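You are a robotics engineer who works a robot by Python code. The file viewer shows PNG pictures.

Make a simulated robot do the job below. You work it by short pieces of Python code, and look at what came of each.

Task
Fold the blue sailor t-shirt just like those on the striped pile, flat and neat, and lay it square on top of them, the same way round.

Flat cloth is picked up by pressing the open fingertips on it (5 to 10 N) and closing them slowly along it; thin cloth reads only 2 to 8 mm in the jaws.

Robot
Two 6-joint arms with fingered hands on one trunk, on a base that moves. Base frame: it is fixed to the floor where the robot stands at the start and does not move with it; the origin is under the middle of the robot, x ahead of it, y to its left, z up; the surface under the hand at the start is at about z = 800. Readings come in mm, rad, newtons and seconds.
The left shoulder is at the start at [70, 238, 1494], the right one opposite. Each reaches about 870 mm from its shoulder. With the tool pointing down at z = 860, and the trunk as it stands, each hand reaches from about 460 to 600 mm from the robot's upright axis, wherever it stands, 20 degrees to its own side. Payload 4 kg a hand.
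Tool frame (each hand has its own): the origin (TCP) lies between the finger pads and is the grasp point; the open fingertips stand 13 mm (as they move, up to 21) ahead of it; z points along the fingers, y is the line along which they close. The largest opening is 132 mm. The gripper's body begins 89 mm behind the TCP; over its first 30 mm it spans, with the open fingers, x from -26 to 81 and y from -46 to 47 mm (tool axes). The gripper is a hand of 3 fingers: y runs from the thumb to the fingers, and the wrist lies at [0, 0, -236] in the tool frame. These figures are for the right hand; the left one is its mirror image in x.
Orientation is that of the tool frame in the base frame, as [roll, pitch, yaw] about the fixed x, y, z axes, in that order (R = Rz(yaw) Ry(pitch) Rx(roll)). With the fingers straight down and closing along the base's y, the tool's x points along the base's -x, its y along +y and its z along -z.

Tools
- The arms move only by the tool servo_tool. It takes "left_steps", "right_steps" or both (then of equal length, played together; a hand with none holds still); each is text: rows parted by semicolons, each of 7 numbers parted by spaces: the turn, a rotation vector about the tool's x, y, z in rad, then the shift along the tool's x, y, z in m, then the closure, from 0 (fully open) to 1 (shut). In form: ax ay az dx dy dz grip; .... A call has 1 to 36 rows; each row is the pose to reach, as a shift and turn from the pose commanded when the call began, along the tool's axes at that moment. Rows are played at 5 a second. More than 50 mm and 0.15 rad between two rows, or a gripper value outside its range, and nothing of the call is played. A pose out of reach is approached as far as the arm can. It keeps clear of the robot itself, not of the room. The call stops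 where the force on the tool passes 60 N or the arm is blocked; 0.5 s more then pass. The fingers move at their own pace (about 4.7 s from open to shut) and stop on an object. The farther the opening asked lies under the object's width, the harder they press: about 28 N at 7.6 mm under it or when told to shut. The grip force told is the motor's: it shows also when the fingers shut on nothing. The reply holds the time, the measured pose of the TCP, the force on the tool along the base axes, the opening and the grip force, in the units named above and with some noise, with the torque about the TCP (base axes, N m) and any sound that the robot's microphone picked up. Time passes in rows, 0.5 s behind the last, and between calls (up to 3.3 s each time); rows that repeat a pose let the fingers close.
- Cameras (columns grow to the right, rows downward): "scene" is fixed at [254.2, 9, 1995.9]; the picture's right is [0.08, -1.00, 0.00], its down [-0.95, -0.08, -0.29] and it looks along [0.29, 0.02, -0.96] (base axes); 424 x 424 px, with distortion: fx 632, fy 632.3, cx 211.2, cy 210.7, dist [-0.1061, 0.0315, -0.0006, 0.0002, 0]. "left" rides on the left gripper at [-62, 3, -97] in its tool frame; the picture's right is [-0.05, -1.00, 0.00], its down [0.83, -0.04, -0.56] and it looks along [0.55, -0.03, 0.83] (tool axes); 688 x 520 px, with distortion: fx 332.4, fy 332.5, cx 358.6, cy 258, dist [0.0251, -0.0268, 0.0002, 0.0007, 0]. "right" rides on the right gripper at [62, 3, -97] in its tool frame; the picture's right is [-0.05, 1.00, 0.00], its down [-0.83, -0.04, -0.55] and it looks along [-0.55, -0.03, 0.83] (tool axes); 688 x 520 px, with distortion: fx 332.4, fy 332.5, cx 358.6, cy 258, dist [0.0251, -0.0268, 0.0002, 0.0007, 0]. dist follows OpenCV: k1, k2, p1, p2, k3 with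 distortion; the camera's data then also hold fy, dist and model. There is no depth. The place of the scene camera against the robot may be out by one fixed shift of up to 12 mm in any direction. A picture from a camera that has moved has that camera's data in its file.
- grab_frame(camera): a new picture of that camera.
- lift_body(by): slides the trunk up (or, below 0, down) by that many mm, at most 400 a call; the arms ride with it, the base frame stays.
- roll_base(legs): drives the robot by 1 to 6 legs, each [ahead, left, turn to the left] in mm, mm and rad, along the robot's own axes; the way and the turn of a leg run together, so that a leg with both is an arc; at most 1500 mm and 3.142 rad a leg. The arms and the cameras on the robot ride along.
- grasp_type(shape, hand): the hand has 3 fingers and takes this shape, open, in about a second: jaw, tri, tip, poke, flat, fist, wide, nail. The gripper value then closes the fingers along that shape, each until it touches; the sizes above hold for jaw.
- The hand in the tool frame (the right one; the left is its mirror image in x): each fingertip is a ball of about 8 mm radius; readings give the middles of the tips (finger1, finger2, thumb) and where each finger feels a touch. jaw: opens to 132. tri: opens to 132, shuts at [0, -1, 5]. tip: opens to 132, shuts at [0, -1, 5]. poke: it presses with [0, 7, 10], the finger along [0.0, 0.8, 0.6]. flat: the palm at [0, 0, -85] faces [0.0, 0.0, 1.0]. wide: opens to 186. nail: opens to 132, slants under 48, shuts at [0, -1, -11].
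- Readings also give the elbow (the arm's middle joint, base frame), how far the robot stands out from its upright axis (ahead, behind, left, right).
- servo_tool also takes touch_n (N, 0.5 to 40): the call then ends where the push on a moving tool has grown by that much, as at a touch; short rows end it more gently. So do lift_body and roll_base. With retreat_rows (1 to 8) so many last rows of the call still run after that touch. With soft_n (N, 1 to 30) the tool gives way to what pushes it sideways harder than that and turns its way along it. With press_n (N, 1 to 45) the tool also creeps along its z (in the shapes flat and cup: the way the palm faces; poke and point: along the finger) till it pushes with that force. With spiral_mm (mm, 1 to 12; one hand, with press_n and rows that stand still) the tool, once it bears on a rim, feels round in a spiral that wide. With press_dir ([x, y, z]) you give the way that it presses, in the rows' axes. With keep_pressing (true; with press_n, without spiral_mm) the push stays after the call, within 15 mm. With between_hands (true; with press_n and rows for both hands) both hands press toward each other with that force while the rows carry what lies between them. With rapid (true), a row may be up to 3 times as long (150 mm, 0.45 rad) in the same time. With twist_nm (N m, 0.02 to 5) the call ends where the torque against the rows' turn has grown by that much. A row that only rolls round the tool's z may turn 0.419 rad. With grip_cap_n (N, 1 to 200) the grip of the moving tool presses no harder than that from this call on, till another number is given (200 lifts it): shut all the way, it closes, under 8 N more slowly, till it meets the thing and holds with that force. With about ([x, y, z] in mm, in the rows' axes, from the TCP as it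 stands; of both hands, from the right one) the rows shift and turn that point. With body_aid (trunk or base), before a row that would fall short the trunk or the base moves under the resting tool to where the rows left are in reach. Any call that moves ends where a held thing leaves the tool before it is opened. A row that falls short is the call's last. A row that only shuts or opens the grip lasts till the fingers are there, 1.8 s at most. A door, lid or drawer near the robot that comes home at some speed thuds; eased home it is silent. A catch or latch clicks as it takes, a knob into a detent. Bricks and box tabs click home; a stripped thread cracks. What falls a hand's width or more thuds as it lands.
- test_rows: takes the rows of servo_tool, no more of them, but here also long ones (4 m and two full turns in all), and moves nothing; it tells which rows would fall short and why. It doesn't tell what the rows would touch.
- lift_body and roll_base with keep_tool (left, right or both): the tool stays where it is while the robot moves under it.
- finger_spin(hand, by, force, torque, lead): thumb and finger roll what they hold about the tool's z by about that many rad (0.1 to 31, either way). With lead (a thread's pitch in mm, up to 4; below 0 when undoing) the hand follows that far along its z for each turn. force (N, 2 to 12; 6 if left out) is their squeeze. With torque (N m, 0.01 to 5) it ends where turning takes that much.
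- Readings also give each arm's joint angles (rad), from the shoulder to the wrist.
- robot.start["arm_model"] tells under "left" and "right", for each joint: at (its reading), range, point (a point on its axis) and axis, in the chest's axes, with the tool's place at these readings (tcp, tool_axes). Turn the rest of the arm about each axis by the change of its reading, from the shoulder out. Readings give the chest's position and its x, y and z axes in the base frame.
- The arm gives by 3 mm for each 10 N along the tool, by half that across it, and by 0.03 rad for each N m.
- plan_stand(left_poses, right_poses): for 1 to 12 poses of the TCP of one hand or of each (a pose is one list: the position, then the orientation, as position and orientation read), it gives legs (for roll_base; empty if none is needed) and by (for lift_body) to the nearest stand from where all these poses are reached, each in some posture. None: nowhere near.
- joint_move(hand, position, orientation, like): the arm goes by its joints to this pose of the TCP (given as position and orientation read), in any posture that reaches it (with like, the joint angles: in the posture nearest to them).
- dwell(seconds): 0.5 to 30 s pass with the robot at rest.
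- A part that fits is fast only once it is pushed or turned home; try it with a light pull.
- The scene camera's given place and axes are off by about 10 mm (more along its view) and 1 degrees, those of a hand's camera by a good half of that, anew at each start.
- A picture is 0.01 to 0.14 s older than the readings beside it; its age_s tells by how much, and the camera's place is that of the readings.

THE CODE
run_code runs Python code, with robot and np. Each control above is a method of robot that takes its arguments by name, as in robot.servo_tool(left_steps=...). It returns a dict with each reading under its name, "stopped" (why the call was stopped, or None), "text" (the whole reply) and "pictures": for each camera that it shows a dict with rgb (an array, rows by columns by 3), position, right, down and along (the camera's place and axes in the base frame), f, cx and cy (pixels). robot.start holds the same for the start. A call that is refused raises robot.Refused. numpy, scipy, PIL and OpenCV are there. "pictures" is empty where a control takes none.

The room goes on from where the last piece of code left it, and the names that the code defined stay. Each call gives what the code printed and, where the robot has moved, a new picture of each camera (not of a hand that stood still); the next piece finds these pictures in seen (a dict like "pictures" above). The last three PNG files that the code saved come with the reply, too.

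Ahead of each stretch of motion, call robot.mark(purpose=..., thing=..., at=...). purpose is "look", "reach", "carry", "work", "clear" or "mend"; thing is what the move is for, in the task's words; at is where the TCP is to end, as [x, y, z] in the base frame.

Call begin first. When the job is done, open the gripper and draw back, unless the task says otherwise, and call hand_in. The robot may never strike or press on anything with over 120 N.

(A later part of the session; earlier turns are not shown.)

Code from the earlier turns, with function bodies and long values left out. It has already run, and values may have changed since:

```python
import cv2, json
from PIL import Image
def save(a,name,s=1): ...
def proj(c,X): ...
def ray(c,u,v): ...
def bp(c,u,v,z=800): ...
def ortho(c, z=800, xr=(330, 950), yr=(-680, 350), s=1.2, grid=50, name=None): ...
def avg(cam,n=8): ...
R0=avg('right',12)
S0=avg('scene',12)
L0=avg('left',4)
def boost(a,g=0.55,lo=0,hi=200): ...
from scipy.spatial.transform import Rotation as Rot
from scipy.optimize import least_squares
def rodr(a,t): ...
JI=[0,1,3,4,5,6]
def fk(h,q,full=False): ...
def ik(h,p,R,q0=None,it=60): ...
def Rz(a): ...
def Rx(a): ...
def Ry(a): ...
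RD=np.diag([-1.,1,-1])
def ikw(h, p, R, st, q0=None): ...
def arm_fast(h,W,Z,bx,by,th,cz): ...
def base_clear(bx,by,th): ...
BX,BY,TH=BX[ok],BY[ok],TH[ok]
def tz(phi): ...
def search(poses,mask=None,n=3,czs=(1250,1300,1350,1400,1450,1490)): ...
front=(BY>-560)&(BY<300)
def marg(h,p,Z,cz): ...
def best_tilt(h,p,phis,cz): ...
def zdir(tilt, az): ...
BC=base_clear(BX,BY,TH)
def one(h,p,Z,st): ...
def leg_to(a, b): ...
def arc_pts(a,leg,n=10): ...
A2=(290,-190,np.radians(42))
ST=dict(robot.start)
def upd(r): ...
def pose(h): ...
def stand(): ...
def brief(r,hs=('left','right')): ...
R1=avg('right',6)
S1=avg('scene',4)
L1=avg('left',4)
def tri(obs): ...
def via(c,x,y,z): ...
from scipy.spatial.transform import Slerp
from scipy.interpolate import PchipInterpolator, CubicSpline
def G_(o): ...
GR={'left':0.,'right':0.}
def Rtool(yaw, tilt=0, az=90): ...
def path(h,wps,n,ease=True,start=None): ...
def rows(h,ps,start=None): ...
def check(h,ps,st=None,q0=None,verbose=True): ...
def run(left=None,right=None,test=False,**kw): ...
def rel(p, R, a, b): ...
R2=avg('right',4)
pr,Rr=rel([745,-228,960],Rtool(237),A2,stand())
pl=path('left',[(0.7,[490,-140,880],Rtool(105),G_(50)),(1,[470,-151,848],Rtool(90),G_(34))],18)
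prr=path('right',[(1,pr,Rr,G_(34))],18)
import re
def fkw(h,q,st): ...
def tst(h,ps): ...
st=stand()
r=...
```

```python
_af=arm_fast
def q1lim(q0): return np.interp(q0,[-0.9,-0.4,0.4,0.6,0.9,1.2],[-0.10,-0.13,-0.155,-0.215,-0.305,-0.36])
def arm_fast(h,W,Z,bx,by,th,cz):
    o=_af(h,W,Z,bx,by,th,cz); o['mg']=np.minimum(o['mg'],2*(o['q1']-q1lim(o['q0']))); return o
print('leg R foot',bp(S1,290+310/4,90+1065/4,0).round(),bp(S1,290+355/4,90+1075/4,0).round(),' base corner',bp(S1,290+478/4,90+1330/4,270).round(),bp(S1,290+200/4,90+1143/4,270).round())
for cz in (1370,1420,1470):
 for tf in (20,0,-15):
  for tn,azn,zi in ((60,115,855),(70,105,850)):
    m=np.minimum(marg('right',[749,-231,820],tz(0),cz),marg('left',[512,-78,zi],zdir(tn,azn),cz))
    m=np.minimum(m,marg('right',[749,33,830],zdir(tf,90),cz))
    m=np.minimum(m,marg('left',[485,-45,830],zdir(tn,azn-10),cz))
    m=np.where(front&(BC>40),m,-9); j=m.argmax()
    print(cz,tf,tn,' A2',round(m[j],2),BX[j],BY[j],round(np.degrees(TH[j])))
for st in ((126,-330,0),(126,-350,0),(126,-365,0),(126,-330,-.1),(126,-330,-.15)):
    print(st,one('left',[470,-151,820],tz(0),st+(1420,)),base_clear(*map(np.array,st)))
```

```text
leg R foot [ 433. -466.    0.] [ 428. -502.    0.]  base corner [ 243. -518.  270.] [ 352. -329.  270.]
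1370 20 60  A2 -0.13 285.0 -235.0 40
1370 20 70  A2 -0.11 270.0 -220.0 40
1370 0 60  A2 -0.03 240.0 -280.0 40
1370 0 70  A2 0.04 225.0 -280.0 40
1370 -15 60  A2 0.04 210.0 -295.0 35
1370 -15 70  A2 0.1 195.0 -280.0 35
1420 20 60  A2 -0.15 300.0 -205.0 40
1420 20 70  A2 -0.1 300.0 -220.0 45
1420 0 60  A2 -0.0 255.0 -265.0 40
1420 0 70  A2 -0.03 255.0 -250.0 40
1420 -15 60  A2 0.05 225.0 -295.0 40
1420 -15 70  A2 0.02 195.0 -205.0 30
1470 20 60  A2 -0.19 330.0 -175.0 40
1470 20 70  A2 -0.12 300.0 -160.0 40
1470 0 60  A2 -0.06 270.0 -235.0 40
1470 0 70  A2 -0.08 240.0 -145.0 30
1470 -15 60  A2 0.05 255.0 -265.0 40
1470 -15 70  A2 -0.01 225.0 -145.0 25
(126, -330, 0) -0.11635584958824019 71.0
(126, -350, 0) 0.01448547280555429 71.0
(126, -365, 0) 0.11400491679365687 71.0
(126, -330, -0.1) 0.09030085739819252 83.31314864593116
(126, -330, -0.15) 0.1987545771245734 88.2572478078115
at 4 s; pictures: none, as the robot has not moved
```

```python
LEGS=[(460,241),(456,-505),(874,238),(870,-508)]
def base_clear(bx,by,th):
    c,s=np.cos(th),np.sin(th); m=np.full(np.shape(bx),1e9); rr=40
    for lx,ly in LEGS:
        for ox in(-22,22):
            for oy in(-22,22):
                dx=lx+ox-bx; dy=ly+oy-by; f=np.abs(c*dx+s*dy)-240+rr; l=np.abs(-s*dx+c*dy)-218+rr
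                m=np.minimum(m,np.hypot(np.maximum(f,0),np.maximum(l,0))+np.minimum(np.maximum(f,l),0)-rr)
    for f in(-200,-45):
        for l in(-110,0,110):
            x=bx+c*f-s*l; y=by+s*f+c*l
            a=np.abs(x-667)-260; b=np.abs(y+130)-422
            m=np.minimum(m,np.hypot(np.maximum(a,0),np.maximum(b,0))+np.minimum(np.maximum(a,b),0))
    return m
G=np.meshgrid(np.arange(0,800,15.),np.arange(-1000,800,15.),np.radians(np.arange(-100,101,5.)),indexing='ij')
BX,BY,TH=[g.ravel() for g in G]; BC=base_clear(BX,BY,TH); ok=BC>35; BX,BY,TH,BC=BX[ok],BY[ok],TH[ok],BC[ok]
front=(BY>-560)&(BY<300)
def RTL(yaw,tilt,lean):
    # tilt>0: wrist toward +y ; lean>0: wrist toward +x
    return Rx(-np.radians(tilt))@Ry(np.radians(lean))@Rz(np.radians(yaw-180))@RD
def zt(tilt,lean): return RTL(0,tilt,lean)[:,2]
print(zt(30,0),zt(0,30))
for cz in (1320,1370,1420,1470):
 for tf,lf in ((30,20),(15,20),(15,0),(0,0)):
  best=[]
  for tn,ln in ((60,-20),(60,-35),(70,-20),(70,-35)):
    m=np.minimum(marg('right',[749,-231,820],tz(0),cz),marg('left',[512,-78,852],zt(tn,ln),cz))
    m=np.minimum(m,marg('right',[749,33,830],zt(tf,lf),cz))
    m=np.minimum(m,marg('left',[485,-45,830],zt(tn,ln),cz))
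    m=np.where(front,m,-9); j=m.argmax()
    best.append((round(float(m[j]),2),tn,ln,int(BX[j]),int(BY[j]),round(np.degrees(TH[j]))))
  print(cz,tf,lf,sorted(best)[::-1][:2])
```

```text
[ 0.    -0.5   -0.866] [-0.5    0.    -0.866]
1320 30 20 [(-0.08, 70, -35, 330, -190, 40), (-0.13, 70, -20, 330, -190, 40)]
1320 15 20 [(0.07, 70, -35, 300, -235, 40), (0.02, 70, -20, 300, -235, 40)]
1320 15 0 [(-0.01, 70, -35, 255, -280, 45), (-0.05, 70, -20, 270, -280, 45)]
1320 0 0 [(0.08, 70, -35, 225, -325, 45), (0.05, 70, -20, 225, -310, 40)]
1370 30 20 [(-0.11, 70, -35, 345, -145, 35), (-0.13, 70, -20, 345, -145, 35)]
1370 15 20 [(0.04, 70, -35, 315, -235, 45), (-0.01, 70, -20, 330, -220, 40)]
1370 15 0 [(0.02, 70, -35, 270, -265, 45), (-0.03, 70, -20, 270, -265, 45)]
1370 0 0 [(0.1, 70, -35, 240, -310, 45), (0.06, 70, -20, 240, -310, 45)]
1420 30 20 [(-0.25, 70, -35, 330, -115, 40), (-0.29, 70, -20, 330, -115, 40)]
1420 15 20 [(-0.01, 70, -35, 330, -175, 40), (-0.03, 70, -20, 330, -160, 35)]
1420 15 0 [(-0.0, 70, -35, 285, -265, 50), (-0.04, 70, -20, 300, -250, 45)]
1420 0 0 [(0.08, 70, -35, 255, -280, 45), (0.04, 70, -20, 255, -280, 45)]
1470 30 20 [(-0.33, 70, -35, 315, -85, 45), (-0.35, 70, -20, 315, -115, 50)]
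1470 15 20 [(-0.07, 70, -35, 345, -115, 35), (-0.09, 70, -20, 345, -115, 35)]
1470 15 0 [(-0.0, 70, -35, 300, -205, 45), (-0.04, 70, -20, 300, -205, 45)]
1470 0 0 [(0.04, 70, -35, 270, -250, 45), (0.03, 60, -35, 285, -265, 45)]
at 4 s; pictures: none, as the robot has not moved
```

```python
for side,sg in(('right',-1),('left',1)):
 for far,near in(('right','left'),('left','right')):
  for tf,tn in ((0,0),(0,60),(20,60),(45,60),(60,60),(60,20),(60,0)):
    best=[]
    for cz in (1300,1370,1440):
        m=np.minimum(marg(far,[749,2-sg*31,830],zt(-sg*tf,15),cz),marg(near,[485,2+sg*47,830],zt(-sg*tn,-35),cz))
        for nm,mk in(('front',front),('else',~front&(np.abs(TH)<1.7))):
            mm=np.where(mk,m,-9); j=mm.argmax(); best.append((nm,round(float(mm[j]),2),int(BX[j]),int(BY[j]),round(np.degrees(TH[j])),cz))
    print(side,'fold, far',far,'tf',tf,'tn',tn,max(b for b in best if b[0]=='front'),max(b for b in best if b[0]=='else'))
```

```text
right fold, far right tf 0 tn 0 ('front', -0.4, 345, -235, 30, 1440) ('else', -0.71, 495, 545, 95, 1300)
right fold, far right tf 0 tn 60 ('front', 0.22, 255, -295, 45, 1300) ('else', -0.19, 675, 545, 90, 1300)
right fold, far right tf 20 tn 60 ('front', 0.13, 285, -250, 45, 1300) ('else', -0.29, 645, 590, 95, 1300)
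right fold, far right tf 45 tn 60 ('front', -0.19, 330, -145, 40, 1300) ('else', -0.36, 585, 605, 95, 1300)
right fold, far right tf 60 tn 60 ('front', -0.44, 330, -115, 40, 1300) ('else', -0.28, 645, 590, 95, 1300)
right fold, far right tf 60 tn 20 ('front', -0.92, 315, -130, 50, 1440) ('else', -0.35, 495, 545, 95, 1300)
right fold, far right tf 60 tn 0 ('front', -0.99, 180, 215, 100, 1440) ('else', -0.71, 495, 545, 95, 1300)
right fold, far left tf 0 tn 0 ('front', -0.64, 120, 290, -35, 1300) ('else', 0.37, 420, 575, -75, 1300)
right fold, far left tf 0 tn 60 ('front', -0.78, 225, -220, -100, 1370) ('else', 0.35, 600, 650, -90, 1300)
right fold, far left tf 20 tn 60 ('front', -0.73, 90, 275, -45, 1440) ('else', 0.35, 540, 680, -85, 1300)
right fold, far left tf 45 tn 60 ('front', -0.69, 135, 290, -25, 1370) ('else', 0.36, 450, 710, -75, 1300)
right fold, far left tf 60 tn 60 ('front', -0.75, 135, 275, -25, 1370) ('else', 0.36, 435, 710, -75, 1300)
right fold, far left tf 60 tn 20 ('front', -0.55, 150, 290, -20, 1300) ('else', 0.4, 375, 650, -70, 1300)
right fold, far left tf 60 tn 0 ('front', -0.4, 135, 290, -30, 1300) ('else', 0.44, 345, 575, -65, 1300)
left fold, far right tf 0 tn 0 ('front', 0.05, 300, -265, 40, 1440) ('else', -0.47, 570, 545, 80, 1300)
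left fold, far right tf 0 tn 60 ('front', -0.4, 330, -250, 25, 1440) ('else', -0.71, 150, -565, 80, 1300)
left fold, far right tf 20 tn 60 ('front', -0.37, 315, -250, 15, 1440) ('else', -0.53, 150, -565, 75, 1300)
left fold, far right tf 45 tn 60 ('front', -0.36, 270, -280, 25, 1440) ('else', -0.48, 675, -775, 75, 1300)
left fold, far right tf 60 tn 60 ('front', -0.37, 375, -235, 10, 1440) ('else', -0.44, 675, -775, 75, 1300)
left fold, far right tf 60 tn 20 ('front', -0.03, 360, -235, 20, 1440) ('else', -0.41, 150, -565, 75, 1300)
left fold, far right tf 60 tn 0 ('front', 0.3, 210, -310, 30, 1300) ('else', -0.63, 645, -745, 60, 1300)
left fold, far left tf 0 tn 0 ('front', -0.84, 210, -295, -100, 1440) ('else', 0.36, 645, 575, -95, 1370)
left fold, far left tf 0 tn 60 ('front', -0.41, 195, 50, -25, 1440) ('else', -0.36, 660, 545, -70, 1300)
left fold, far left tf 20 tn 60 ('front', -0.46, 285, 5, -20, 1440) ('else', -0.46, 705, 515, -80, 1300)
left fold, far left tf 45 tn 60 ('front', -0.49, 360, -25, -20, 1440) ('else', -0.72, 150, 305, -80, 1300)
left fold, far left tf 60 tn 60 ('front', -0.56, 345, -25, -35, 1440) ('else', -0.87, 165, 305, -85, 1300)
left fold, far left tf 60 tn 20 ('front', -0.87, 210, -295, -100, 1440) ('else', -1.11, 600, 530, -95, 1300)
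left fold, far left tf 60 tn 0 ('front', -0.84, 210, -295, -100, 1440) ('else', -1.11, 600, 530, -95, 1300)
at 4 s; pictures: none, as the robot has not moved
```

```python
for bx,th in ((620,-90),(640,-90),(600,-85),(660,-95)):
  st3=(bx,527,np.radians(th)); print(st3,'clear',base_clear(*map(np.array,st3)).round())
  for cz in (1150,1200,1250,1300):
    st=st3+(cz,)
    print('  ',cz,'sleeve',[round(one('left',[752,-228,820],zt(t,0),st),2) for t in (15,20,25,30,35)],
      'hem',[round(one('right',[468,-151,820],zt(t,0),st),2) for t in (0,5,10,15,20,30)],
      'endR',round(one('left',[752,33,830],zt(55,0),st),2),round(one('right',[480,-40,830],zt(60,0),st),2))
st3=(620,527,-np.pi/2)
for cz in (1250,1300,1350,1400,1450):
    st=st3+(cz,)
    print(cz,'start',round(one('left',[757,232,820],zt(0,0),st),2),round(one('right',[472,160,820],zt(0,0),st),2),
     'end far',[round(one('left',[757,-30,830],zt(-t,0),st),2) for t in (0,10,20,30)],'end near',[round(one('right',[485,42,830],zt(-t,0),st),2) for t in (0,20,30,45)])
```

```text
(620, 527, np.float64(-1.5707963267948966)) clear 24.0
   1150 sleeve [-0.33, 0.16, 0.21, 0.19, 0.12] hem [0.18, 0.24, 0.23, 0.19, 0.12, -0.02] endR -1.57 -0.81
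   1200 sleeve [-0.39, -0.06, 0.22, 0.19, 0.12] hem [0.02, 0.25, 0.24, 0.18, 0.1, -0.03] endR -1.14 -0.63
   1250 sleeve [-0.48, -0.37, -0.03, 0.21, 0.15] hem [-0.34, 0.13, 0.25, 0.18, 0.11, -0.02] endR -0.83 -0.48
   1300 sleeve [-0.59, -0.48, -0.39, -0.31, 0.06] hem [-0.45, -0.33, 0.13, 0.21, 0.14, 0.01] endR -0.61 -0.35
(640, 527, np.float64(-1.5707963267948966)) clear 24.0
   1150 sleeve [-0.35, 0.1, 0.18, 0.13, 0.05] hem [0.22, 0.24, 0.25, 0.26, 0.2, 0.08] endR -1.97 -0.59
   1200 sleeve [-0.41, -0.3, 0.18, 0.13, 0.06] hem [0.07, 0.28, 0.28, 0.25, 0.19, 0.06] endR -1.39 -0.45
   1250 sleeve [-0.5, -0.39, -0.18, 0.16, 0.1] hem [-0.33, 0.16, 0.28, 0.25, 0.19, 0.07] endR -1.02 -0.33
   1300 sleeve [-0.61, -0.51, -0.41, -0.34, -0.02] hem [-0.44, -0.32, 0.17, 0.27, 0.2, 0.09] endR -0.76 -0.23
(600, 527, np.float64(-1.4835298641951802)) clear 9.0
   1150 sleeve [-0.44, -0.33, 0.14, 0.12, 0.05] hem [0.17, 0.18, 0.2, 0.25, 0.21, 0.08] endR -1.53 -0.75
   1200 sleeve [-0.5, -0.39, -0.11, 0.14, 0.07] hem [0.29, 0.3, 0.3, 0.26, 0.19, 0.06] endR -1.13 -0.58
   1250 sleeve [-0.59, -0.48, -0.38, -0.17, 0.12] hem [0.1, 0.31, 0.3, 0.26, 0.19, 0.06] endR -0.84 -0.43
   1300 sleeve [-0.7, -0.6, -0.5, -0.42, -0.35] hem [-0.34, 0.12, 0.31, 0.27, 0.2, 0.08] endR -0.63 -0.31
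(660, 527, np.float64(-1.6580627893946132)) clear 21.0
   1150 sleeve [0.08, 0.25, 0.23, 0.2, 0.13] hem [-0.31, 0.22, 0.21, 0.19, 0.12, -0.01] endR -2.03 -0.65
   1200 sleeve [-0.3, 0.19, 0.24, 0.2, 0.13] hem [-0.37, 0.08, 0.22, 0.18, 0.11, -0.02] endR -1.4 -0.51
   1250 sleeve [-0.39, -0.11, 0.19, 0.22, 0.15] hem [-0.45, -0.33, 0.17, 0.2, 0.12, -0.0] endR -1.02 -0.38
   1300 sleeve [-0.5, -0.4, -0.32, 0.08, 0.2] hem [-0.56, -0.43, -0.32, 0.15, 0.16, 0.03] endR -0.75 -0.28
1250 start -1.45 -0.73 end far [-0.11, 0.04, 0.03, -0.38] end near [-0.36, -0.17, -0.21, -0.34]
1300 start -1.05 -0.57 end far [-0.08, 0.08, 0.07, -0.5] end near [-0.3, -0.05, -0.04, -0.48]
1350 start -0.76 -0.43 end far [-0.05, 0.12, -0.38, -0.65] end near [-0.24, -0.0, 0.07, -0.64]
1400 start -0.55 -0.31 end far [0.01, -0.1, -0.54, -0.81] end near [-0.17, 0.07, -0.41, -0.82]
1450 start -0.39 -0.21 end far [0.07, -0.46, -0.72, -1.0] end near [-0.11, -0.34, -0.6, -1.03]
at 4 s; pictures: none, as the robot has not moved
```

```python
G=np.meshgrid(np.arange(0,400,10.),np.arange(-450,100,10.),np.radians(np.arange(-20,75,2.5)),indexing='ij')
BX,BY,TH=[g.ravel() for g in G]; BC=base_clear(BX,BY,TH); ok=BC>35; BX,BY,TH,BC=BX[ok],BY[ok],TH[ok],BC[ok]
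def mall(ps,cz): return np.min([marg(h,p,Z,cz) for h,p,Z in ps],0)
def top(ps,cz):
    m=mall(ps,cz); j=m.argmax(); return (round(float(m[j]),2),int(BX[j]),int(BY[j]),round(float(np.degrees(TH[j])),1),int(BC[j]))
for cz in (1300,1340,1380,1420):
    print(cz)
    for tf,lf in ((0,0),(10,15),(0,15)):
        print('  A2',tf,lf,top([('right',[749,-231,820],zt(0,0)),('left',[510,-80,850],zt(70,-35)),('right',[749,30,830],zt(tf,lf)),('right',[749,-94,925],zt(tf,0)),('left',[485,-45,830],zt(70,-35))],cz))
    print('  B1',top([('right',[755,233,820],zt(0,0)),('right',[725,90,900],zt(-55,0))],cz))
    for tn in (0,10,20):
        print('  B2',tn,top([('left',[472,160,820],zt(0,0)),('right',[725,90,900],zt(-55,0)),('right',[755,-28,830],zt(-60,0)),('left',[487,50,830],zt(-tn,-25))],cz))
```

```text
1300
  A2 0 0 (-0.01, 190, -260, 32.5, 101)
  A2 10 15 (-0.17, 240, -240, 37.5, 92)
  A2 0 15 (-0.08, 220, -230, 32.5, 110)
  B1 (0.42, 230, -190, 62.5, 98)
  B2 0 (0.08, 150, -370, 35.0, 37)
  B2 10 (-0.03, 160, -340, 27.5, 35)
  B2 20 (-0.21, 170, -300, 17.5, 35)
1340
  A2 0 0 (0.04, 210, -290, 40.0, 73)
  A2 10 15 (-0.11, 250, -230, 40.0, 94)
  A2 0 15 (-0.02, 240, -280, 42.5, 62)
  B1 (0.47, 260, -200, 67.5, 51)
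  B2 0 (0.06, 160, -340, 32.5, 49)
  B2 10 (-0.05, 170, -340, 30.0, 37)
  B2 20 (-0.22, 190, -310, 22.5, 35)
1380
  A2 0 0 (0.08, 240, -310, 45.0, 41)
  A2 10 15 (-0.03, 280, -250, 45.0, 55)
  A2 0 15 (0.07, 270, -280, 45.0, 41)
  B1 (0.53, 230, -120, 62.5, 100)
  B2 0 (0.05, 190, -340, 35.0, 39)
  B2 10 (-0.09, 190, -320, 30.0, 45)
  B2 20 (-0.26, 210, -290, 22.5, 46)
1420
  A2 0 0 (0.08, 260, -290, 45.0, 41)
  A2 10 15 (0.01, 310, -240, 47.5, 37)
  A2 0 15 (0.09, 290, -260, 45.0, 41)
  B1 (0.54, 210, -40, 57.5, 100)
  B2 0 (-0.01, 220, -320, 37.5, 41)
  B2 10 (-0.11, 220, -310, 32.5, 42)
  B2 20 (-0.26, 240, -290, 27.5, 42)
at 4 s; pictures: none, as the robot has not moved
```

```python
A2=(260,-290,np.radians(45))
def check(h,ps,st=None,q0=None,verbose=True):
    st=st or stand(); q=np.array(ST[h+'_joint angles'])[JI] if q0 is None else q0; worst=np.full(6,9.); em=0; dp=da=dq=0; body=9
    for i,(p,R,g) in enumerate(ps):
        qn,e,mg=ikw(h,p,R,st,q); worst=np.minimum(worst,mg); em=max(em,e); body=min(body,qn[1]-q1lim(qn[0]))
        if i: dp=max(dp,np.linalg.norm(np.array(p)-ps[i-1][0])); da=max(da,Rot.from_matrix(R@ps[i-1][1].T).magnitude()); dq=max(dq,np.abs(qn-q).max())
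        q=qn
    if verbose: print(h,'err %.1f'%em,'body %.2f'%body,'margins',worst.round(2),'step %.0f mm %.3f rad dq %.2f'%(dp,da,dq),'q end',q.round(2))
    return q
def ok_rows(left=None,right=None):
    a={}
    if left is not None: a['left_steps']=rows('left',left)
    if right is not None: a['right_steps']=rows('right',right)
    r=robot.test_rows(**a); bad=[(k,v) for k,v in r.items() if 'short' in k and v and 'no row' not in str(v) and str(v).startswith('row')]
    if bad: print(bad)
    return not bad
robot.mark(purpose='reach',thing='blue sailor t-shirt, right hem corner',at=[471,-151,821])
r=upd(robot.roll_base(legs=[leg_to(stand(),(122,-368,0.0))])); brief(r)
pr,Rr=rel([742,-226,935],Rtool(237),A2,stand()); p0,_=pose('right')
pl=path('left',[(0.7,[492,-140,880],Rtool(112),G_(62)),(1,[471,-151,848],Rtool(90),G_(36))],18)
prr=path('right',[(0.5,(p0+pr)/2+[15,0,-25],Rtool(186,10,180),G_(84)),(1,pr,Rr,G_(36))],18)
check('left',pl);check('right',prr)
print(robot.test_rows(left_steps=rows('left',pl),right_steps=rows('right',prr))['text'])
```

```text
t 5.9 stopped None base [118.1, -363.3, -0.008] chest z 1420.0
  left [611.4, -97.4, 925.2] [3.14, -0.002, 3.14] F [0.3, 0.2, 0.2] gap 132.0 gf 0.1 q [0.244, 0.091, 0.0, 1.562, 0.091, -1.806, 1.571]
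  right [711.3, -551.2, 1050.8] [3.142, -0.002, 3.14] F [0.2, 0.1, -0.1] gap 132.0 gf 0.0 q [0.665, -0.127, 0.0, 1.321, -0.112, -1.988, -1.536]
left err 0.3 body 0.06 margins [0.95 0.32 0.66 2.78 0.19 1.49] step 13 mm 0.113 rad dq 0.12 q end [-0.2  -0.08  1.81 -0.08 -1.61 -0.01]
right err 0.3 body 0.09 margins [1.08 0.28 0.57 2.6  0.05 1.3 ] step 17 mm 0.027 rad dq 0.06 q end [-0.07  0.25  1.94  0.26 -1.86 -1.69]
every row is in reach
left fingertips at the last pose, as now bent (base frame): [[544.0, -162.0, 843.0], [544.0, -138.0, 843.0], [395.0, -150.0, 844.0]]
right fingertips at the last pose, as now bent (base frame): [[474.0, -590.0, 931.0], [498.0, -585.0, 931.0], [516.0, -734.0, 932.0]]
at 6 s; pictures: scene, right, left
```

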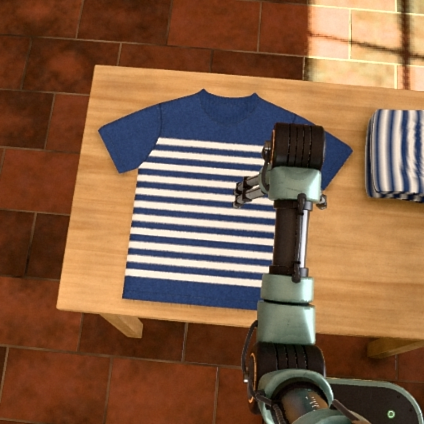

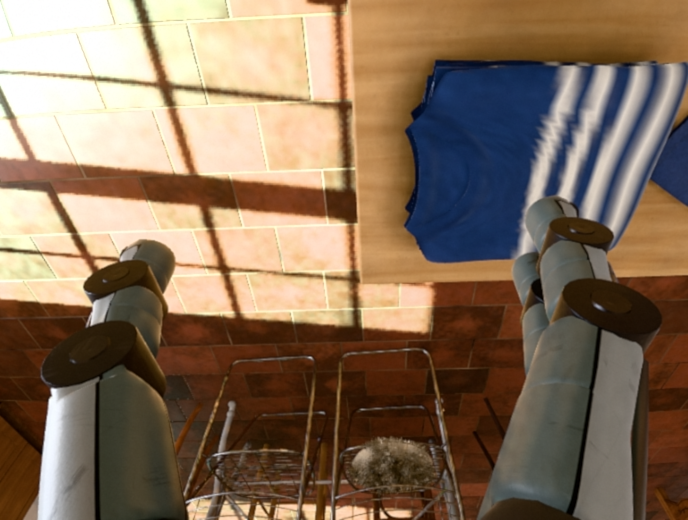

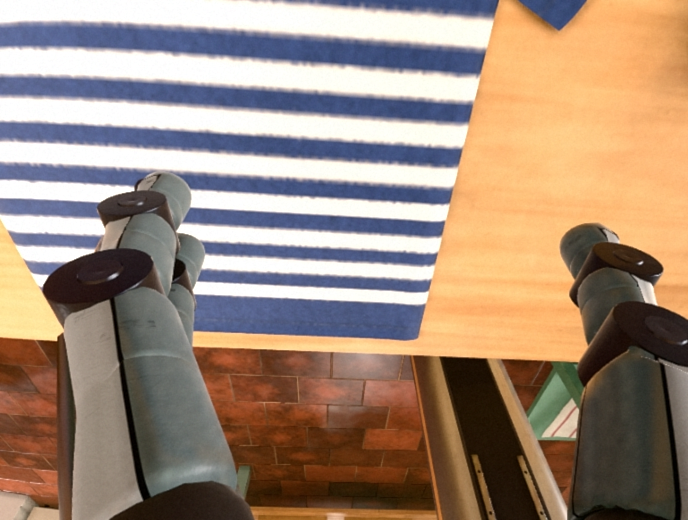

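```python
R3=avg('right',4); L3=avg('left',3)
r=run(pl,prr); print(r['left_fingertips'],r['right_fingertips'])
L4=avg('left',4); R4=avg('right',3)
ortho(L4,802,(400,560),(-220,-40),5,10,'a.png');
```

```text
t 10.5 stopped None base [118.1, -363.0, -0.008] chest z 1420.0
  left [470.1, -149.6, 848.1] [3.138, -0.002, 1.574] F [0.1, -0.1, 0.0] gap 34.5 gf 0.1 q [-0.209, -0.084, 0.0, 1.822, -0.084, -1.609, -0.017]
  right [501.6, -660.2, 935.6] [-3.138, -0.002, -2.937] F [0.4, -0.1, 0.0] gap 35.7 gf 0.0 q [-0.087, 0.251, 0.0, 1.967, 0.258, -1.868, -1.676]
[[-11.7, 26.3, 4.7], [11.8, 25.3, 5.3], [0.2, -27.5, 4.5]] [[12.4, 26.1, 4.6], [-12.3, 25.9, 5.3], [0.1, -27.5, 2.9]]
at 11 s; pictures: scene, right, left, a.png
```

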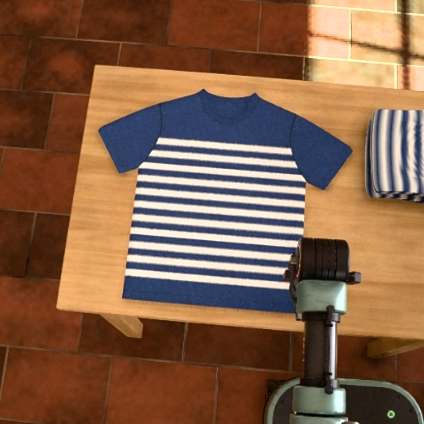

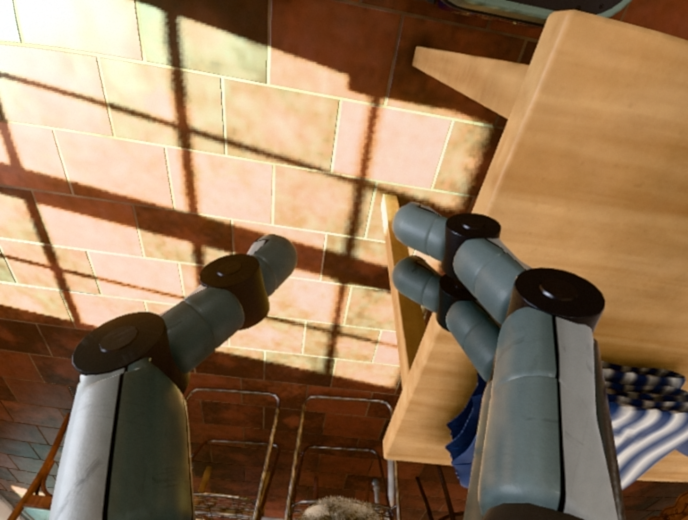

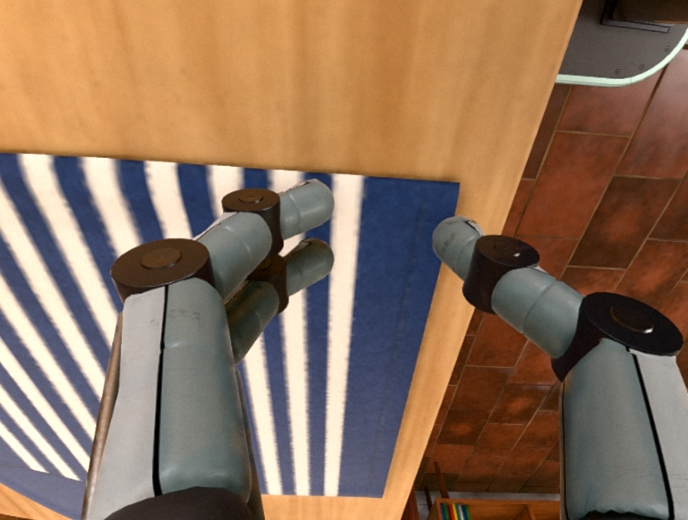

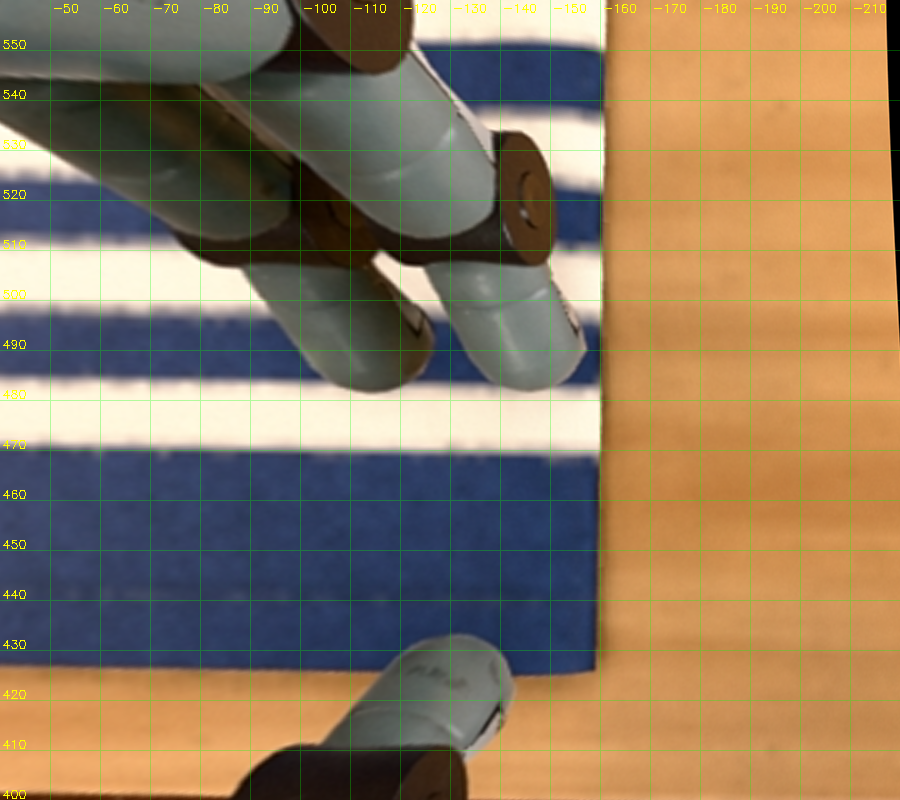

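```python
def toolcam(h):
    sg=-1 if h=='left' else 1
    return None
def draw_tips(c,h,name,crop,s=4):
    p,R=pose(h); im=cv2.resize(c['rgb'],None,fx=s,fy=s,interpolation=cv2.INTER_CUBIC)
    for t in ST[h+'_fingertips']:
        X=p+R@np.array(t); uv=proj(c,X); d=np.linalg.norm(X-c['position']); z=(X-c['position'])@c['along']
        cv2.circle(im,(int((uv[0]+.5)*s),int((uv[1]+.5)*s)),int(8/z*c['f']*s),(255,0,0),1); print(h,t,uv)
    Image.fromarray(im[crop[0]*s:crop[1]*s,crop[2]*s:crop[3]*s]).save(name)
draw_tips(L4,'left','a.png',(150,320,230,520)); draw_tips(R4,'right','b.png',(170,340,200,490))
S4=avg('scene',10); ortho(S4,802,(400,930),(-330,330),2,20,'c.png');
```

```text
left [-11.7, 26.3, 4.7] [282.325 210.439]
left [11.8, 25.3, 5.3] [290.098 266.946]
left [0.2, -27.5, 4.5] [435.974 247.97 ]
right [12.4, 26.1, 4.6] [434.472 210.131]
right [-12.3, 25.9, 5.3] [428.835 268.338]
right [0.1, -27.5, 2.9] [282.971 250.687]
at 11 s; pictures: a.png, b.png, c.png
```

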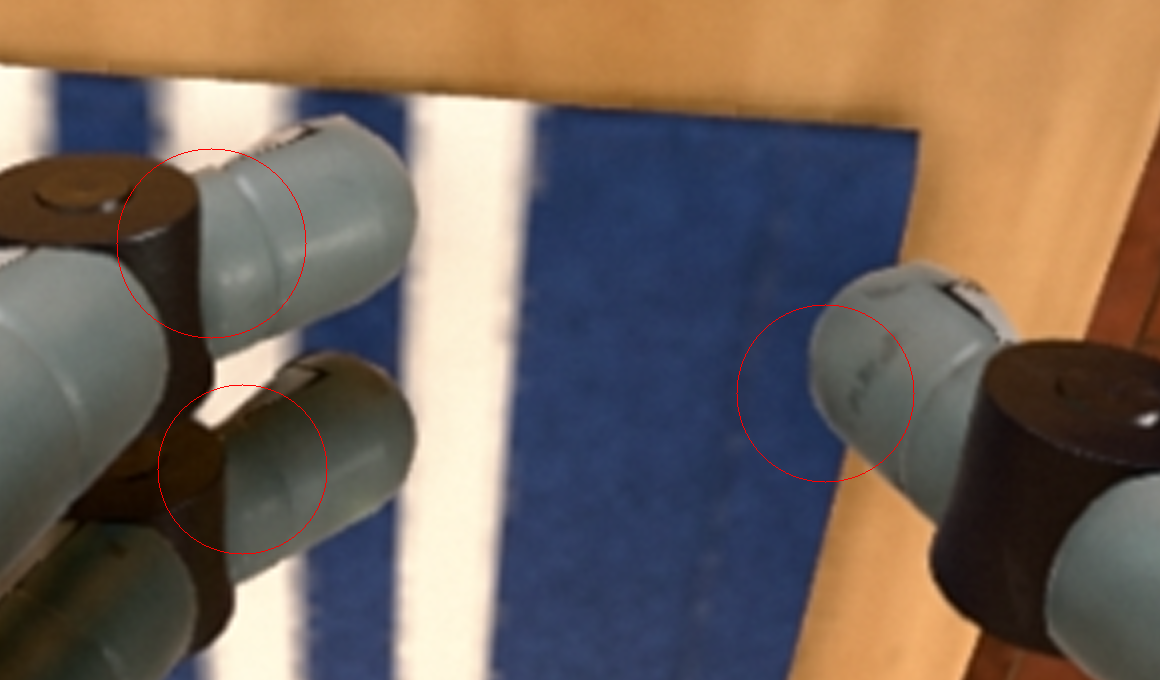

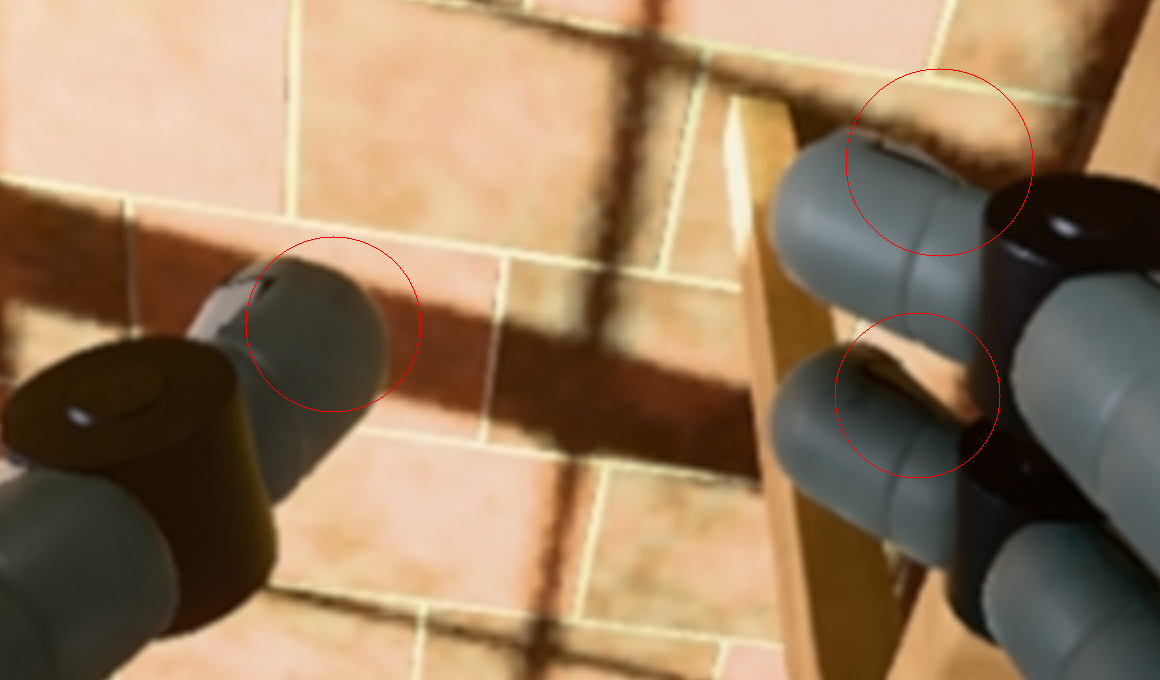

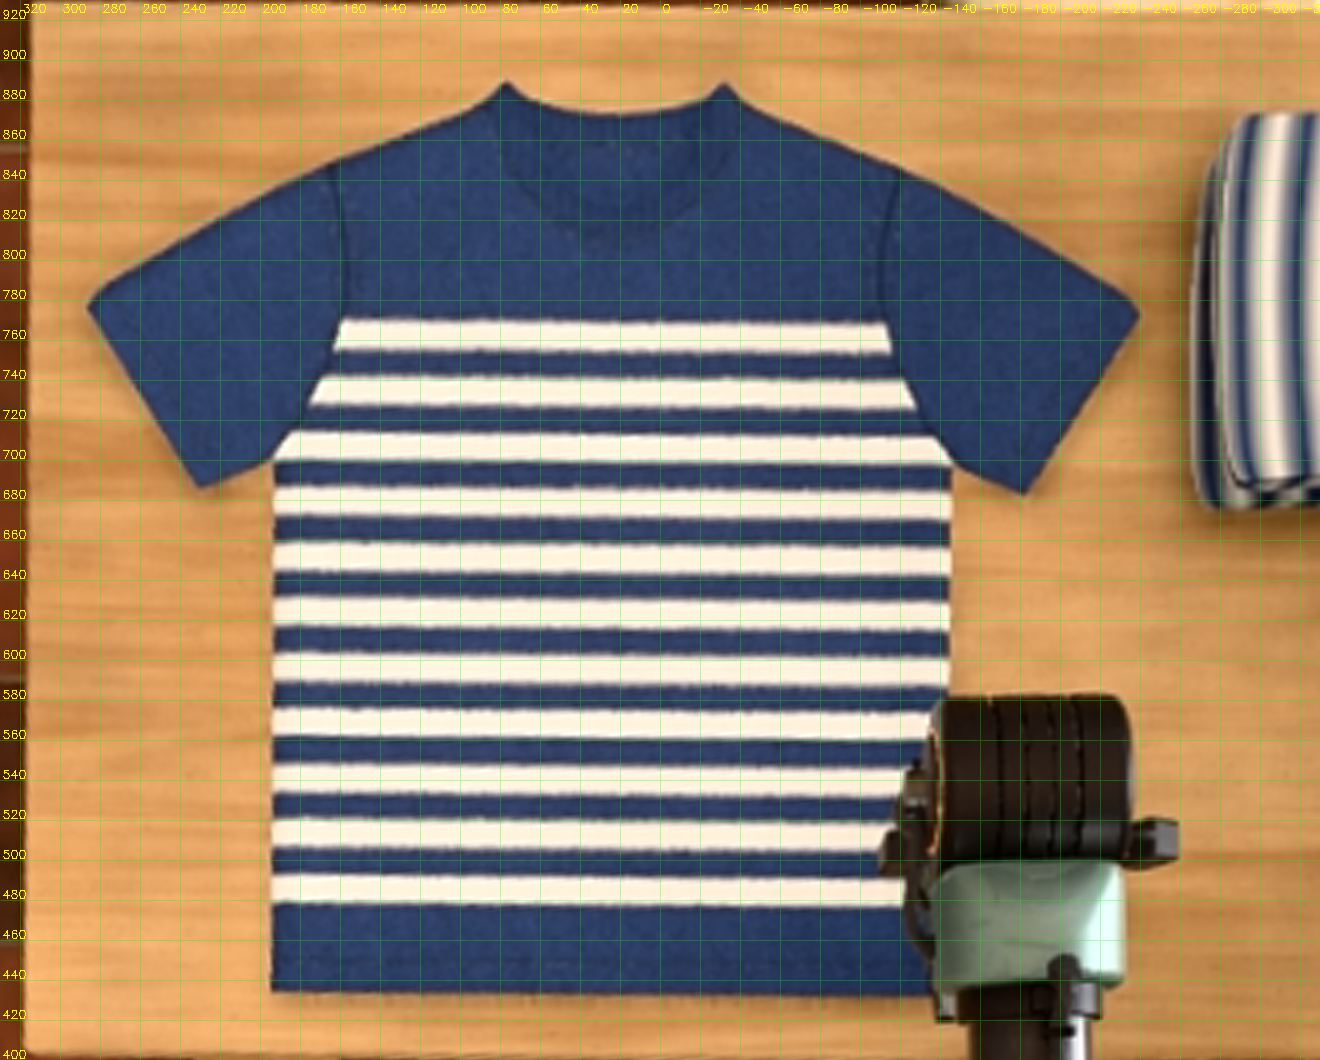

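```python
def corr(c,d):
    M=np.array([c['right'],c['down'],c['along']],float).T; U,_,Vt=np.linalg.svd(M); M=U@Vt
    c2=dict(c); c2['position']=np.asarray(c['position'])+M@d[:3]; M2=M@Rot.from_rotvec(d[3:6]).as_matrix()
    c2['right'],c2['down'],c2['along']=M2.T; return c2
def patch(c,x,y,half,z=802,s=2):
    g=np.arange(-half*s,half*s+1)/s; Y,X=np.meshgrid(y+g,x+g); uv=proj(c,np.stack([X,Y,np.full_like(X,z)],-1)).astype(np.float32)
    H,W=c['rgb'].shape[:2]; inside=(uv[...,0]>1)&(uv[...,0]<W-2)&(uv[...,1]>1)&(uv[...,1]<H-2)
    return cv2.remap(c['rgb'],uv[...,0],uv[...,1],cv2.INTER_CUBIC).astype(np.float32),inside
LM=[(889,77),(888,-32),(776,286),(773,-240),(686,230),(683,-183),(434,194),(432,-143),(770,159),(768,-113),(700,193),(698,-146)]
for x in (478,519,547,602,658): LM+=[(x,193.5),(x-1.5,-144)]
LM+=[(926,313),(405,316)]
views={'R0':('right',R0),'R1':('right',R1),'R2':('right',R2),'R3':('right',R3),'L0':('left',L0),'L1':('left',L1),'L3':('left',L3),'L4':('left',L4)}
OBS=[]
for k,(x,y) in enumerate(LM):
    ref=S4 if not(y<-100 and x<590) else S0
    T,ins=patch(ref,x,y,13); OBS.append(('scene',ref,k,proj(ref,[x,y,802])))
    for nm,(h,c) in views.items():
        x0=x+(-4 if nm=='L4' else 3); y0=y-22
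        I,ins=patch(c,x0,y0,23)
        m=cv2.matchTemplate(I,T,cv2.TM_CCOEFF_NORMED); _,mx,_,loc=cv2.minMaxLoc(m)
        if mx>0.9 and ins[loc[1]:loc[1]+53,loc[0]:loc[0]+53].all() and 0<loc[0]<40 and 0<loc[1]<40:
            px,py=x0+(loc[1]-20)/2,y0+(loc[0]-20)/2; OBS.append((h,c,k,proj(c,[px,py,802]))); print(k,nm,round(mx,2),(px-x,py-y),end=' | ')
def tipobs(c,h,rd,uvs):
    p=np.array(rd[h+'_position']);R=Rot.from_euler('xyz',rd[h+'_orientation']).as_matrix()
    return [(h,c,p+R@np.array(t),np.array(uv)) for t,uv in zip(rd[h+'_fingertips'],uvs)]
TO=tipobs(L4,'left',ST,[(310.8,203.3),(313.3,259),(454,237.5)])+tipobs(R4,'right',ST,[(414.5,224.5),(412,276.5),(274.5,255.8)])
idx={'left':0,'right':6,'scene':12}
def res(v):
    out=[]; z=v[18]; X=v[19:].reshape(-1,2)
    for h,c,k,uv in OBS:
        c2=corr(c,v[idx[h]:idx[h]+6]); Xk=np.r_[X[k],z-(2 if k>=len(LM)-2 else 0)]; dist=np.linalg.norm(Xk-c2['position'])
        out+=list((proj(c2,Xk)-uv)*dist/c['f']/1.0)
    for h,c,Xt,uv in TO: out+=list((proj(corr(c,v[idx[h]:idx[h]+6]),Xt)-uv)/4)
    for h in idx:
        k=2 if h=='scene' else 1; out+=list(v[idx[h]:idx[h]+3]/(6*k))+list(v[idx[h]+3:idx[h]+6]/(0.01*k))
    out.append((z-802)/3); return np.array(out)
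v0=np.r_[np.zeros(18),802,(np.array(LM,float)+[3,-22]).ravel()]
so=least_squares(res,v0,loss='soft_l1',x_scale=np.r_[[5,5,5,.01,.01,.01]*3,3,np.ones(2*len(LM))*5]); v=so.x
CAL={h:v[idx[h]:idx[h]+6].copy() for h in idx}; print('\n',CAL,'z',v[18],'rms',np.sqrt(np.mean(so.fun[:2*len(OBS)]**2)))
print(v[19:].reshape(-1,2).round(1)); print(so.fun[2*len(OBS):2*len(OBS)+12])
```

```text
1 R0 0.99 (1.0, -23.5) | 3 R0 0.99 (1.0, -19.0) | 4 R0 0.99 (6.5, -24.5) | 5 R0 0.99 (3.0, -19.5) | 5 R1 0.97 (5.5, -20.5) | 5 L1 0.98 (-1.5, -18.5) | 6 L0 0.98 (5.5, -22.0) | 6 L4 0.97 (-4.0, -27.5) | 7 L1 0.97 (6.0, -16.5) | 7 L3 0.96 (6.0, -17.0) | 7 L4 0.97 (-6.0, -17.0) | 8 L4 0.99 (-8.0, -19.5) | 9 R0 1.0 (2.5, -21.0) | 10 R0 0.98 (6.5, -25.5) | 11 R0 0.99 (3.5, -20.0) | 11 R1 0.97 (6.0, -20.0) | 12 L0 0.98 (4.0, -22.0) | 12 L4 0.99 (-5.0, -28.0) | 13 L1 0.97 (4.5, -16.5) | 13 L3 0.96 (5.0, -17.0) | 13 L4 0.97 (-7.5, -16.5) | 14 L0 0.98 (3.5, -22.5) | 14 L4 0.98 (-5.5, -27.5) | 15 R0 0.99 (7.0, -19.0) | 15 L1 0.97 (4.0, -17.0) | 15 L3 0.96 (4.0, -17.5) | 16 L0 0.98 (2.5, -23.0) | 17 R0 0.99 (6.5, -19.5) | 17 L1 0.98 (3.5, -17.5) | 17 L3 0.97 (3.5, -18.0) | 17 L4 0.93 (-8.5, -17.5) | 18 R0 0.99 (8.0, -25.5) | 18 L1 0.97 (3.5, -25.5) | 19 R0 0.99 (5.0, -20.0) | 19 L1 0.97 (2.0, -17.5) | 19 L3 0.97 (2.0, -18.5) | 19 L4 0.96 (-9.5, -17.0) | 20 R0 0.99 (7.0, -26.0) | 20 L1 0.97 (3.0, -26.0) | 21 R0 0.99 (4.0, -20.0) | 21 L1 0.98 (1.0, -18.0) | 21 L3 0.97 (1.0, -19.0) | 23 L0 0.98 (11.0, -24.5) | 
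 {'left': array([-9.075,  3.634, -1.275, -0.   ,  0.011,  0.002]), 'right': array([ 6.049, -3.004, -5.383,  0.004,  0.   , -0.006]), 'scene': array([ 6.463, -0.366, 16.703, -0.002,  0.008,  0.003])} z 802.4618971915723 rms 0.39160555662928564
[[ 883.6   59. ]
 [ 882.3  -48.3]
 [ 772.8  265.2]
 [ 768.6 -253. ]
 [ 683.9  211.6]
 [ 680.  -197. ]
 [ 435.5  176.3]
 [ 432.4 -155.9]
 [ 766.5  141.1]
 [ 764.1 -127.6]
 [ 698.1  174.1]
 [ 695.3 -159.7]
 [ 478.9  175.7]
 [ 476.3 -156.7]
 [ 519.8  175.4]
 [ 517.2 -157.2]
 [ 547.2  175.2]
 [ 545.  -157.5]
 [ 601.5  174.4]
 [ 599.1 -157.5]
 [ 656.9  174.2]
 [ 654.6 -157.7]
 [ 921.4  291.4]
 [ 409.3  297.1]]
[-1.125 -0.805 -0.544 -0.451  0.6    0.058 -0.14  -0.502 -0.373  0.15  -1.134  1.01 ]
at 11 s; pictures: none, as the robot has not moved
```

```python
def cal(c,h): return corr(c,CAL[h])
def snap(h,n=3): return cal(avg(h,n),h)
def touches(r):
    for l in r['text'].split('\n'):
        if 'touch' in l or 'press' in l or 'feel' in l: print('  >',l)
RL=Rtool(90)
r=run(left=path('left',[(1,[468,-146,820],RL,G_(35))],4))
p,_=pose('left')
r=run(left=[(p,RL,G_(35))]*6,press_n=7); print(r['text'])
```

```text
t 11.8 stopped None base [118.1, -363.0, -0.008] chest z 1420.0
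  left [468.0, -145.8, 820.7] [3.142, 0.002, 1.569] F [0.1, 0.0, -0.1] gap 34.5 gf 0.1 q [-0.206, -0.061, 0.0, 1.735, -0.058, -1.527, -0.01]
t 13.1 stopped None base [118.1, -363.0, -0.006] chest z 1420.0
  left [467.9, -146.2, 815.7] [-3.14, 0.0, 1.569] F [-1.0, 0.8, 6.8] gap 35.4 gf 0.0 q [-0.201, -0.061, 0.0, 1.712, -0.059, -1.513, -0.01]
time_s: 13.1
left_position: [467.9, -146.2, 815.7]
left_orientation: [-3.14, 0.0, 1.569]
left_force: [-1.0, 0.8, 6.8]
left_mean force: [-0.64, 0.33, 4.81]
left_torque: [0.02, 0.1, -0.01]
left_finger_gap: 35.4
left_grasp_force: 0.0
left_shape: jaw
left_fingertips: [[-11.7, 26.3, 4.7], [11.8, 25.3, 5.3], [0.2, -27.5, 4.5]]
left_joint angles: [-0.201, -0.061, 0.0, 1.712, -0.059, -1.513, -0.01]
left_elbow: [154.0, -146.0, 1101.0]
right_position: [501.4, -660.4, 935.4]
right_orientation: [-3.138, -0.002, -2.939]
right_force: [0.5, 0.1, 0.0]
right_mean force: [0.36, 0.03, -0.09]
right_torque: [-0.02, 0.09, 0.0]
right_finger_gap: 35.7
right_grasp_force: 0.1
right_shape: jaw
right_fingertips: [[12.4, 26.1, 4.6], [-12.3, 25.9, 5.3], [0.1, -27.5, 2.9]]
right_joint angles: [-0.086, 0.251, 0.0, 1.965, 0.257, -1.868, -1.677]
right_elbow: [191.0, -682.0, 1109.0]
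left joints allow a turn about the tool's z of: [2.967, -2.967]
trunk travel left (down, up): [-866.0, 74.0]
robot x, y, heading: [118.1, -363.0, -0.006]
stands out: [420.0, 250.0, 300.0, 380.0]
chest position: [119.7, -365.2, 1420.0]
chest axes: [[1.0, -0.0009, -0.0007], [0.0009, 1.0, 0.0006], [0.0007, -0.0006, 1.0]]
at 13 s; pictures: scene, left
```

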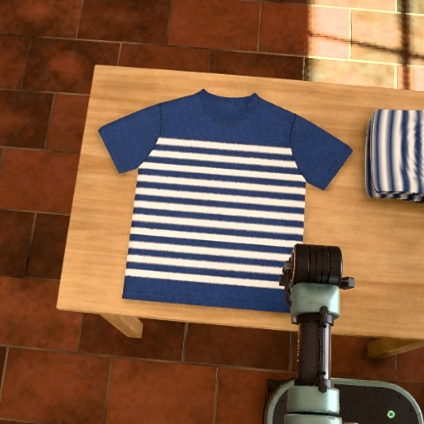

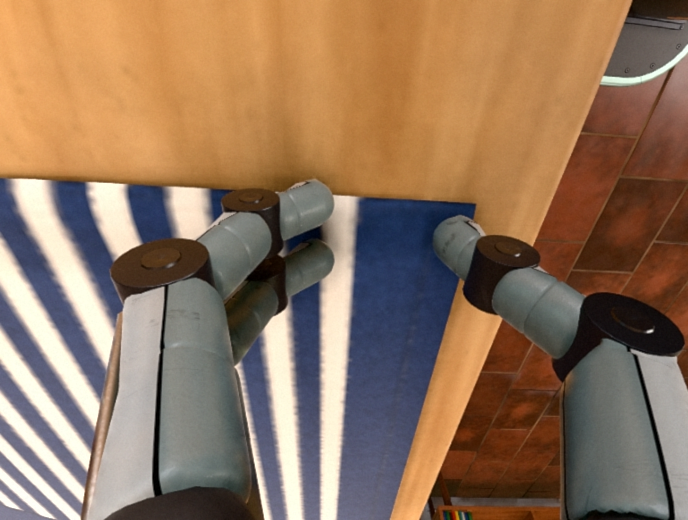

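```python
def pinch_rows(h,o0,shift,extra=3):
    # shift: part of the closing travel by which the TCP moves along the tool's y (+0.5: fingers stay put)
    p,R=pose(h); os_=list(np.arange(o0-3.6,3,-3.6))+[0]*extra; out=[]
    for o in os_: out.append((p+R[:,1]*shift*(o0-max(o,4)),R,G_(o)))
    return out
r=run(left=pinch_rows('left',35,0.5),press_n=7); print(r['left_fingertips'],r['left_torque']); touches(r)
L5=snap('left'); save(L5['rgb'][120:400,200:560],'a.png',3)
```

```text
t 15.5 stopped None base [118.1, -363.1, -0.008] chest z 1420.0
  left [483.7, -146.3, 812.5] [3.14, 0.0, 1.569] F [-1.5, -0.4, 6.4] gap 7.2 gf 27.9 q [-0.154, -0.056, 0.0, 1.658, -0.054, -1.503, -0.005]
[[-12.8, 5.0, 2.4], [11.8, 7.0, 2.2], [0.8, -6.1, 2.0]] [0.02, -0.04, 0.0]
at 16 s; pictures: scene, left, a.png
```

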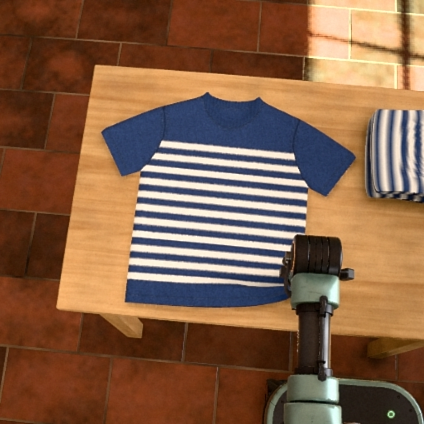

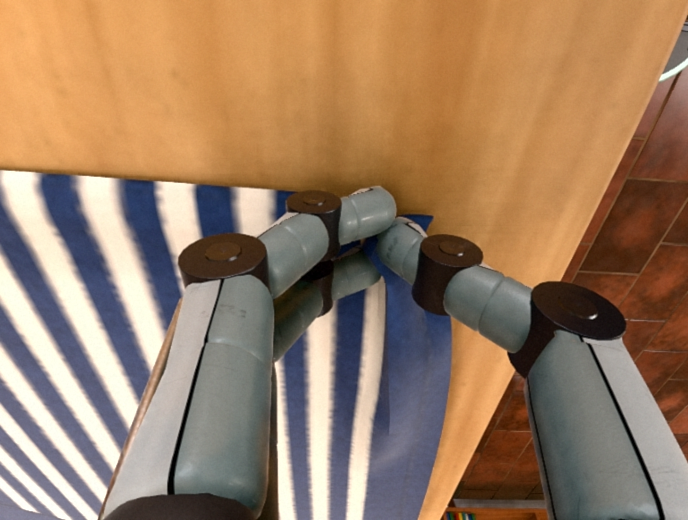

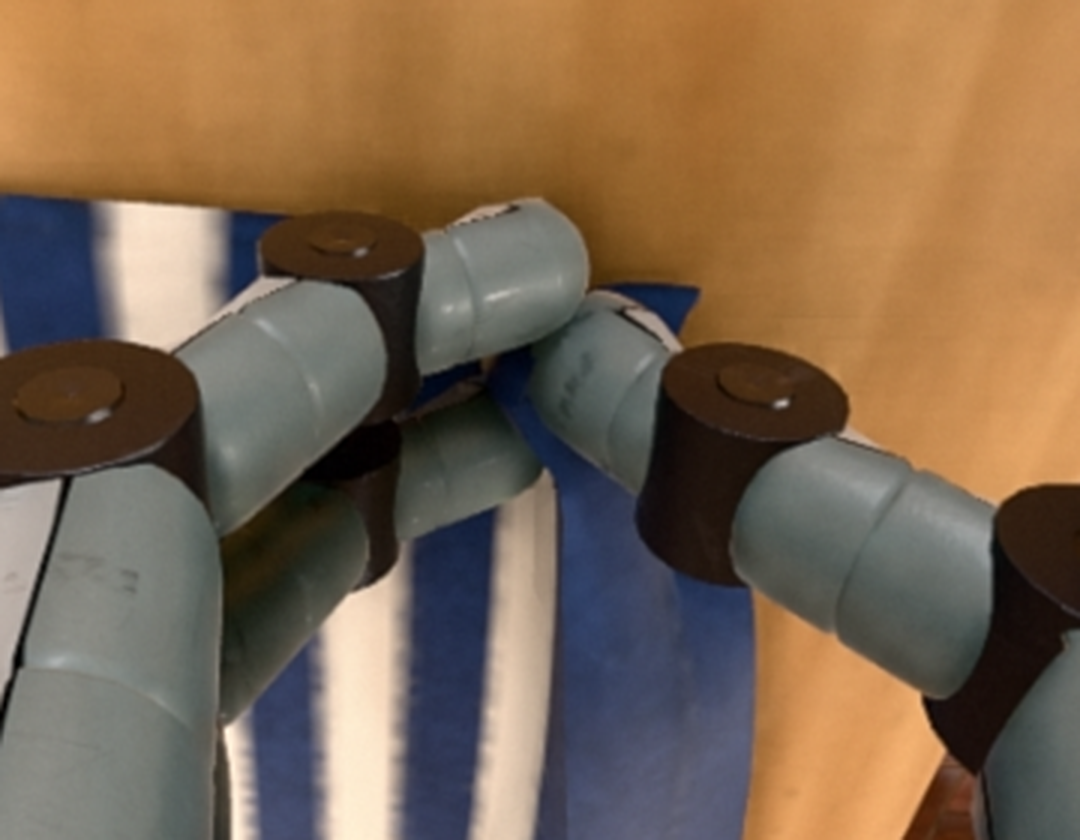

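```python
S5=snap('scene',8); ortho(S5,802.5,(400,930),(-330,330),2,20,'a.png')
R0c,R1c,R2c,R3c=[cal(c,'right') for c in (R0,R1,R2,R3)]
ims=[ortho(c,850,(650,890),(-530,-260),2.4,20) for c in (R0c,R1c,R2c,R3c)]
Image.fromarray(np.vstack([np.hstack(ims[:2]),np.hstack(ims[2:])])).save('b.png')
save(boost(cal(R4,'right')['rgb'][350:500,430:688],0.7,0,230),'c.png',5)
```

```text
at 16 s; pictures: a.png, b.png, c.png
```

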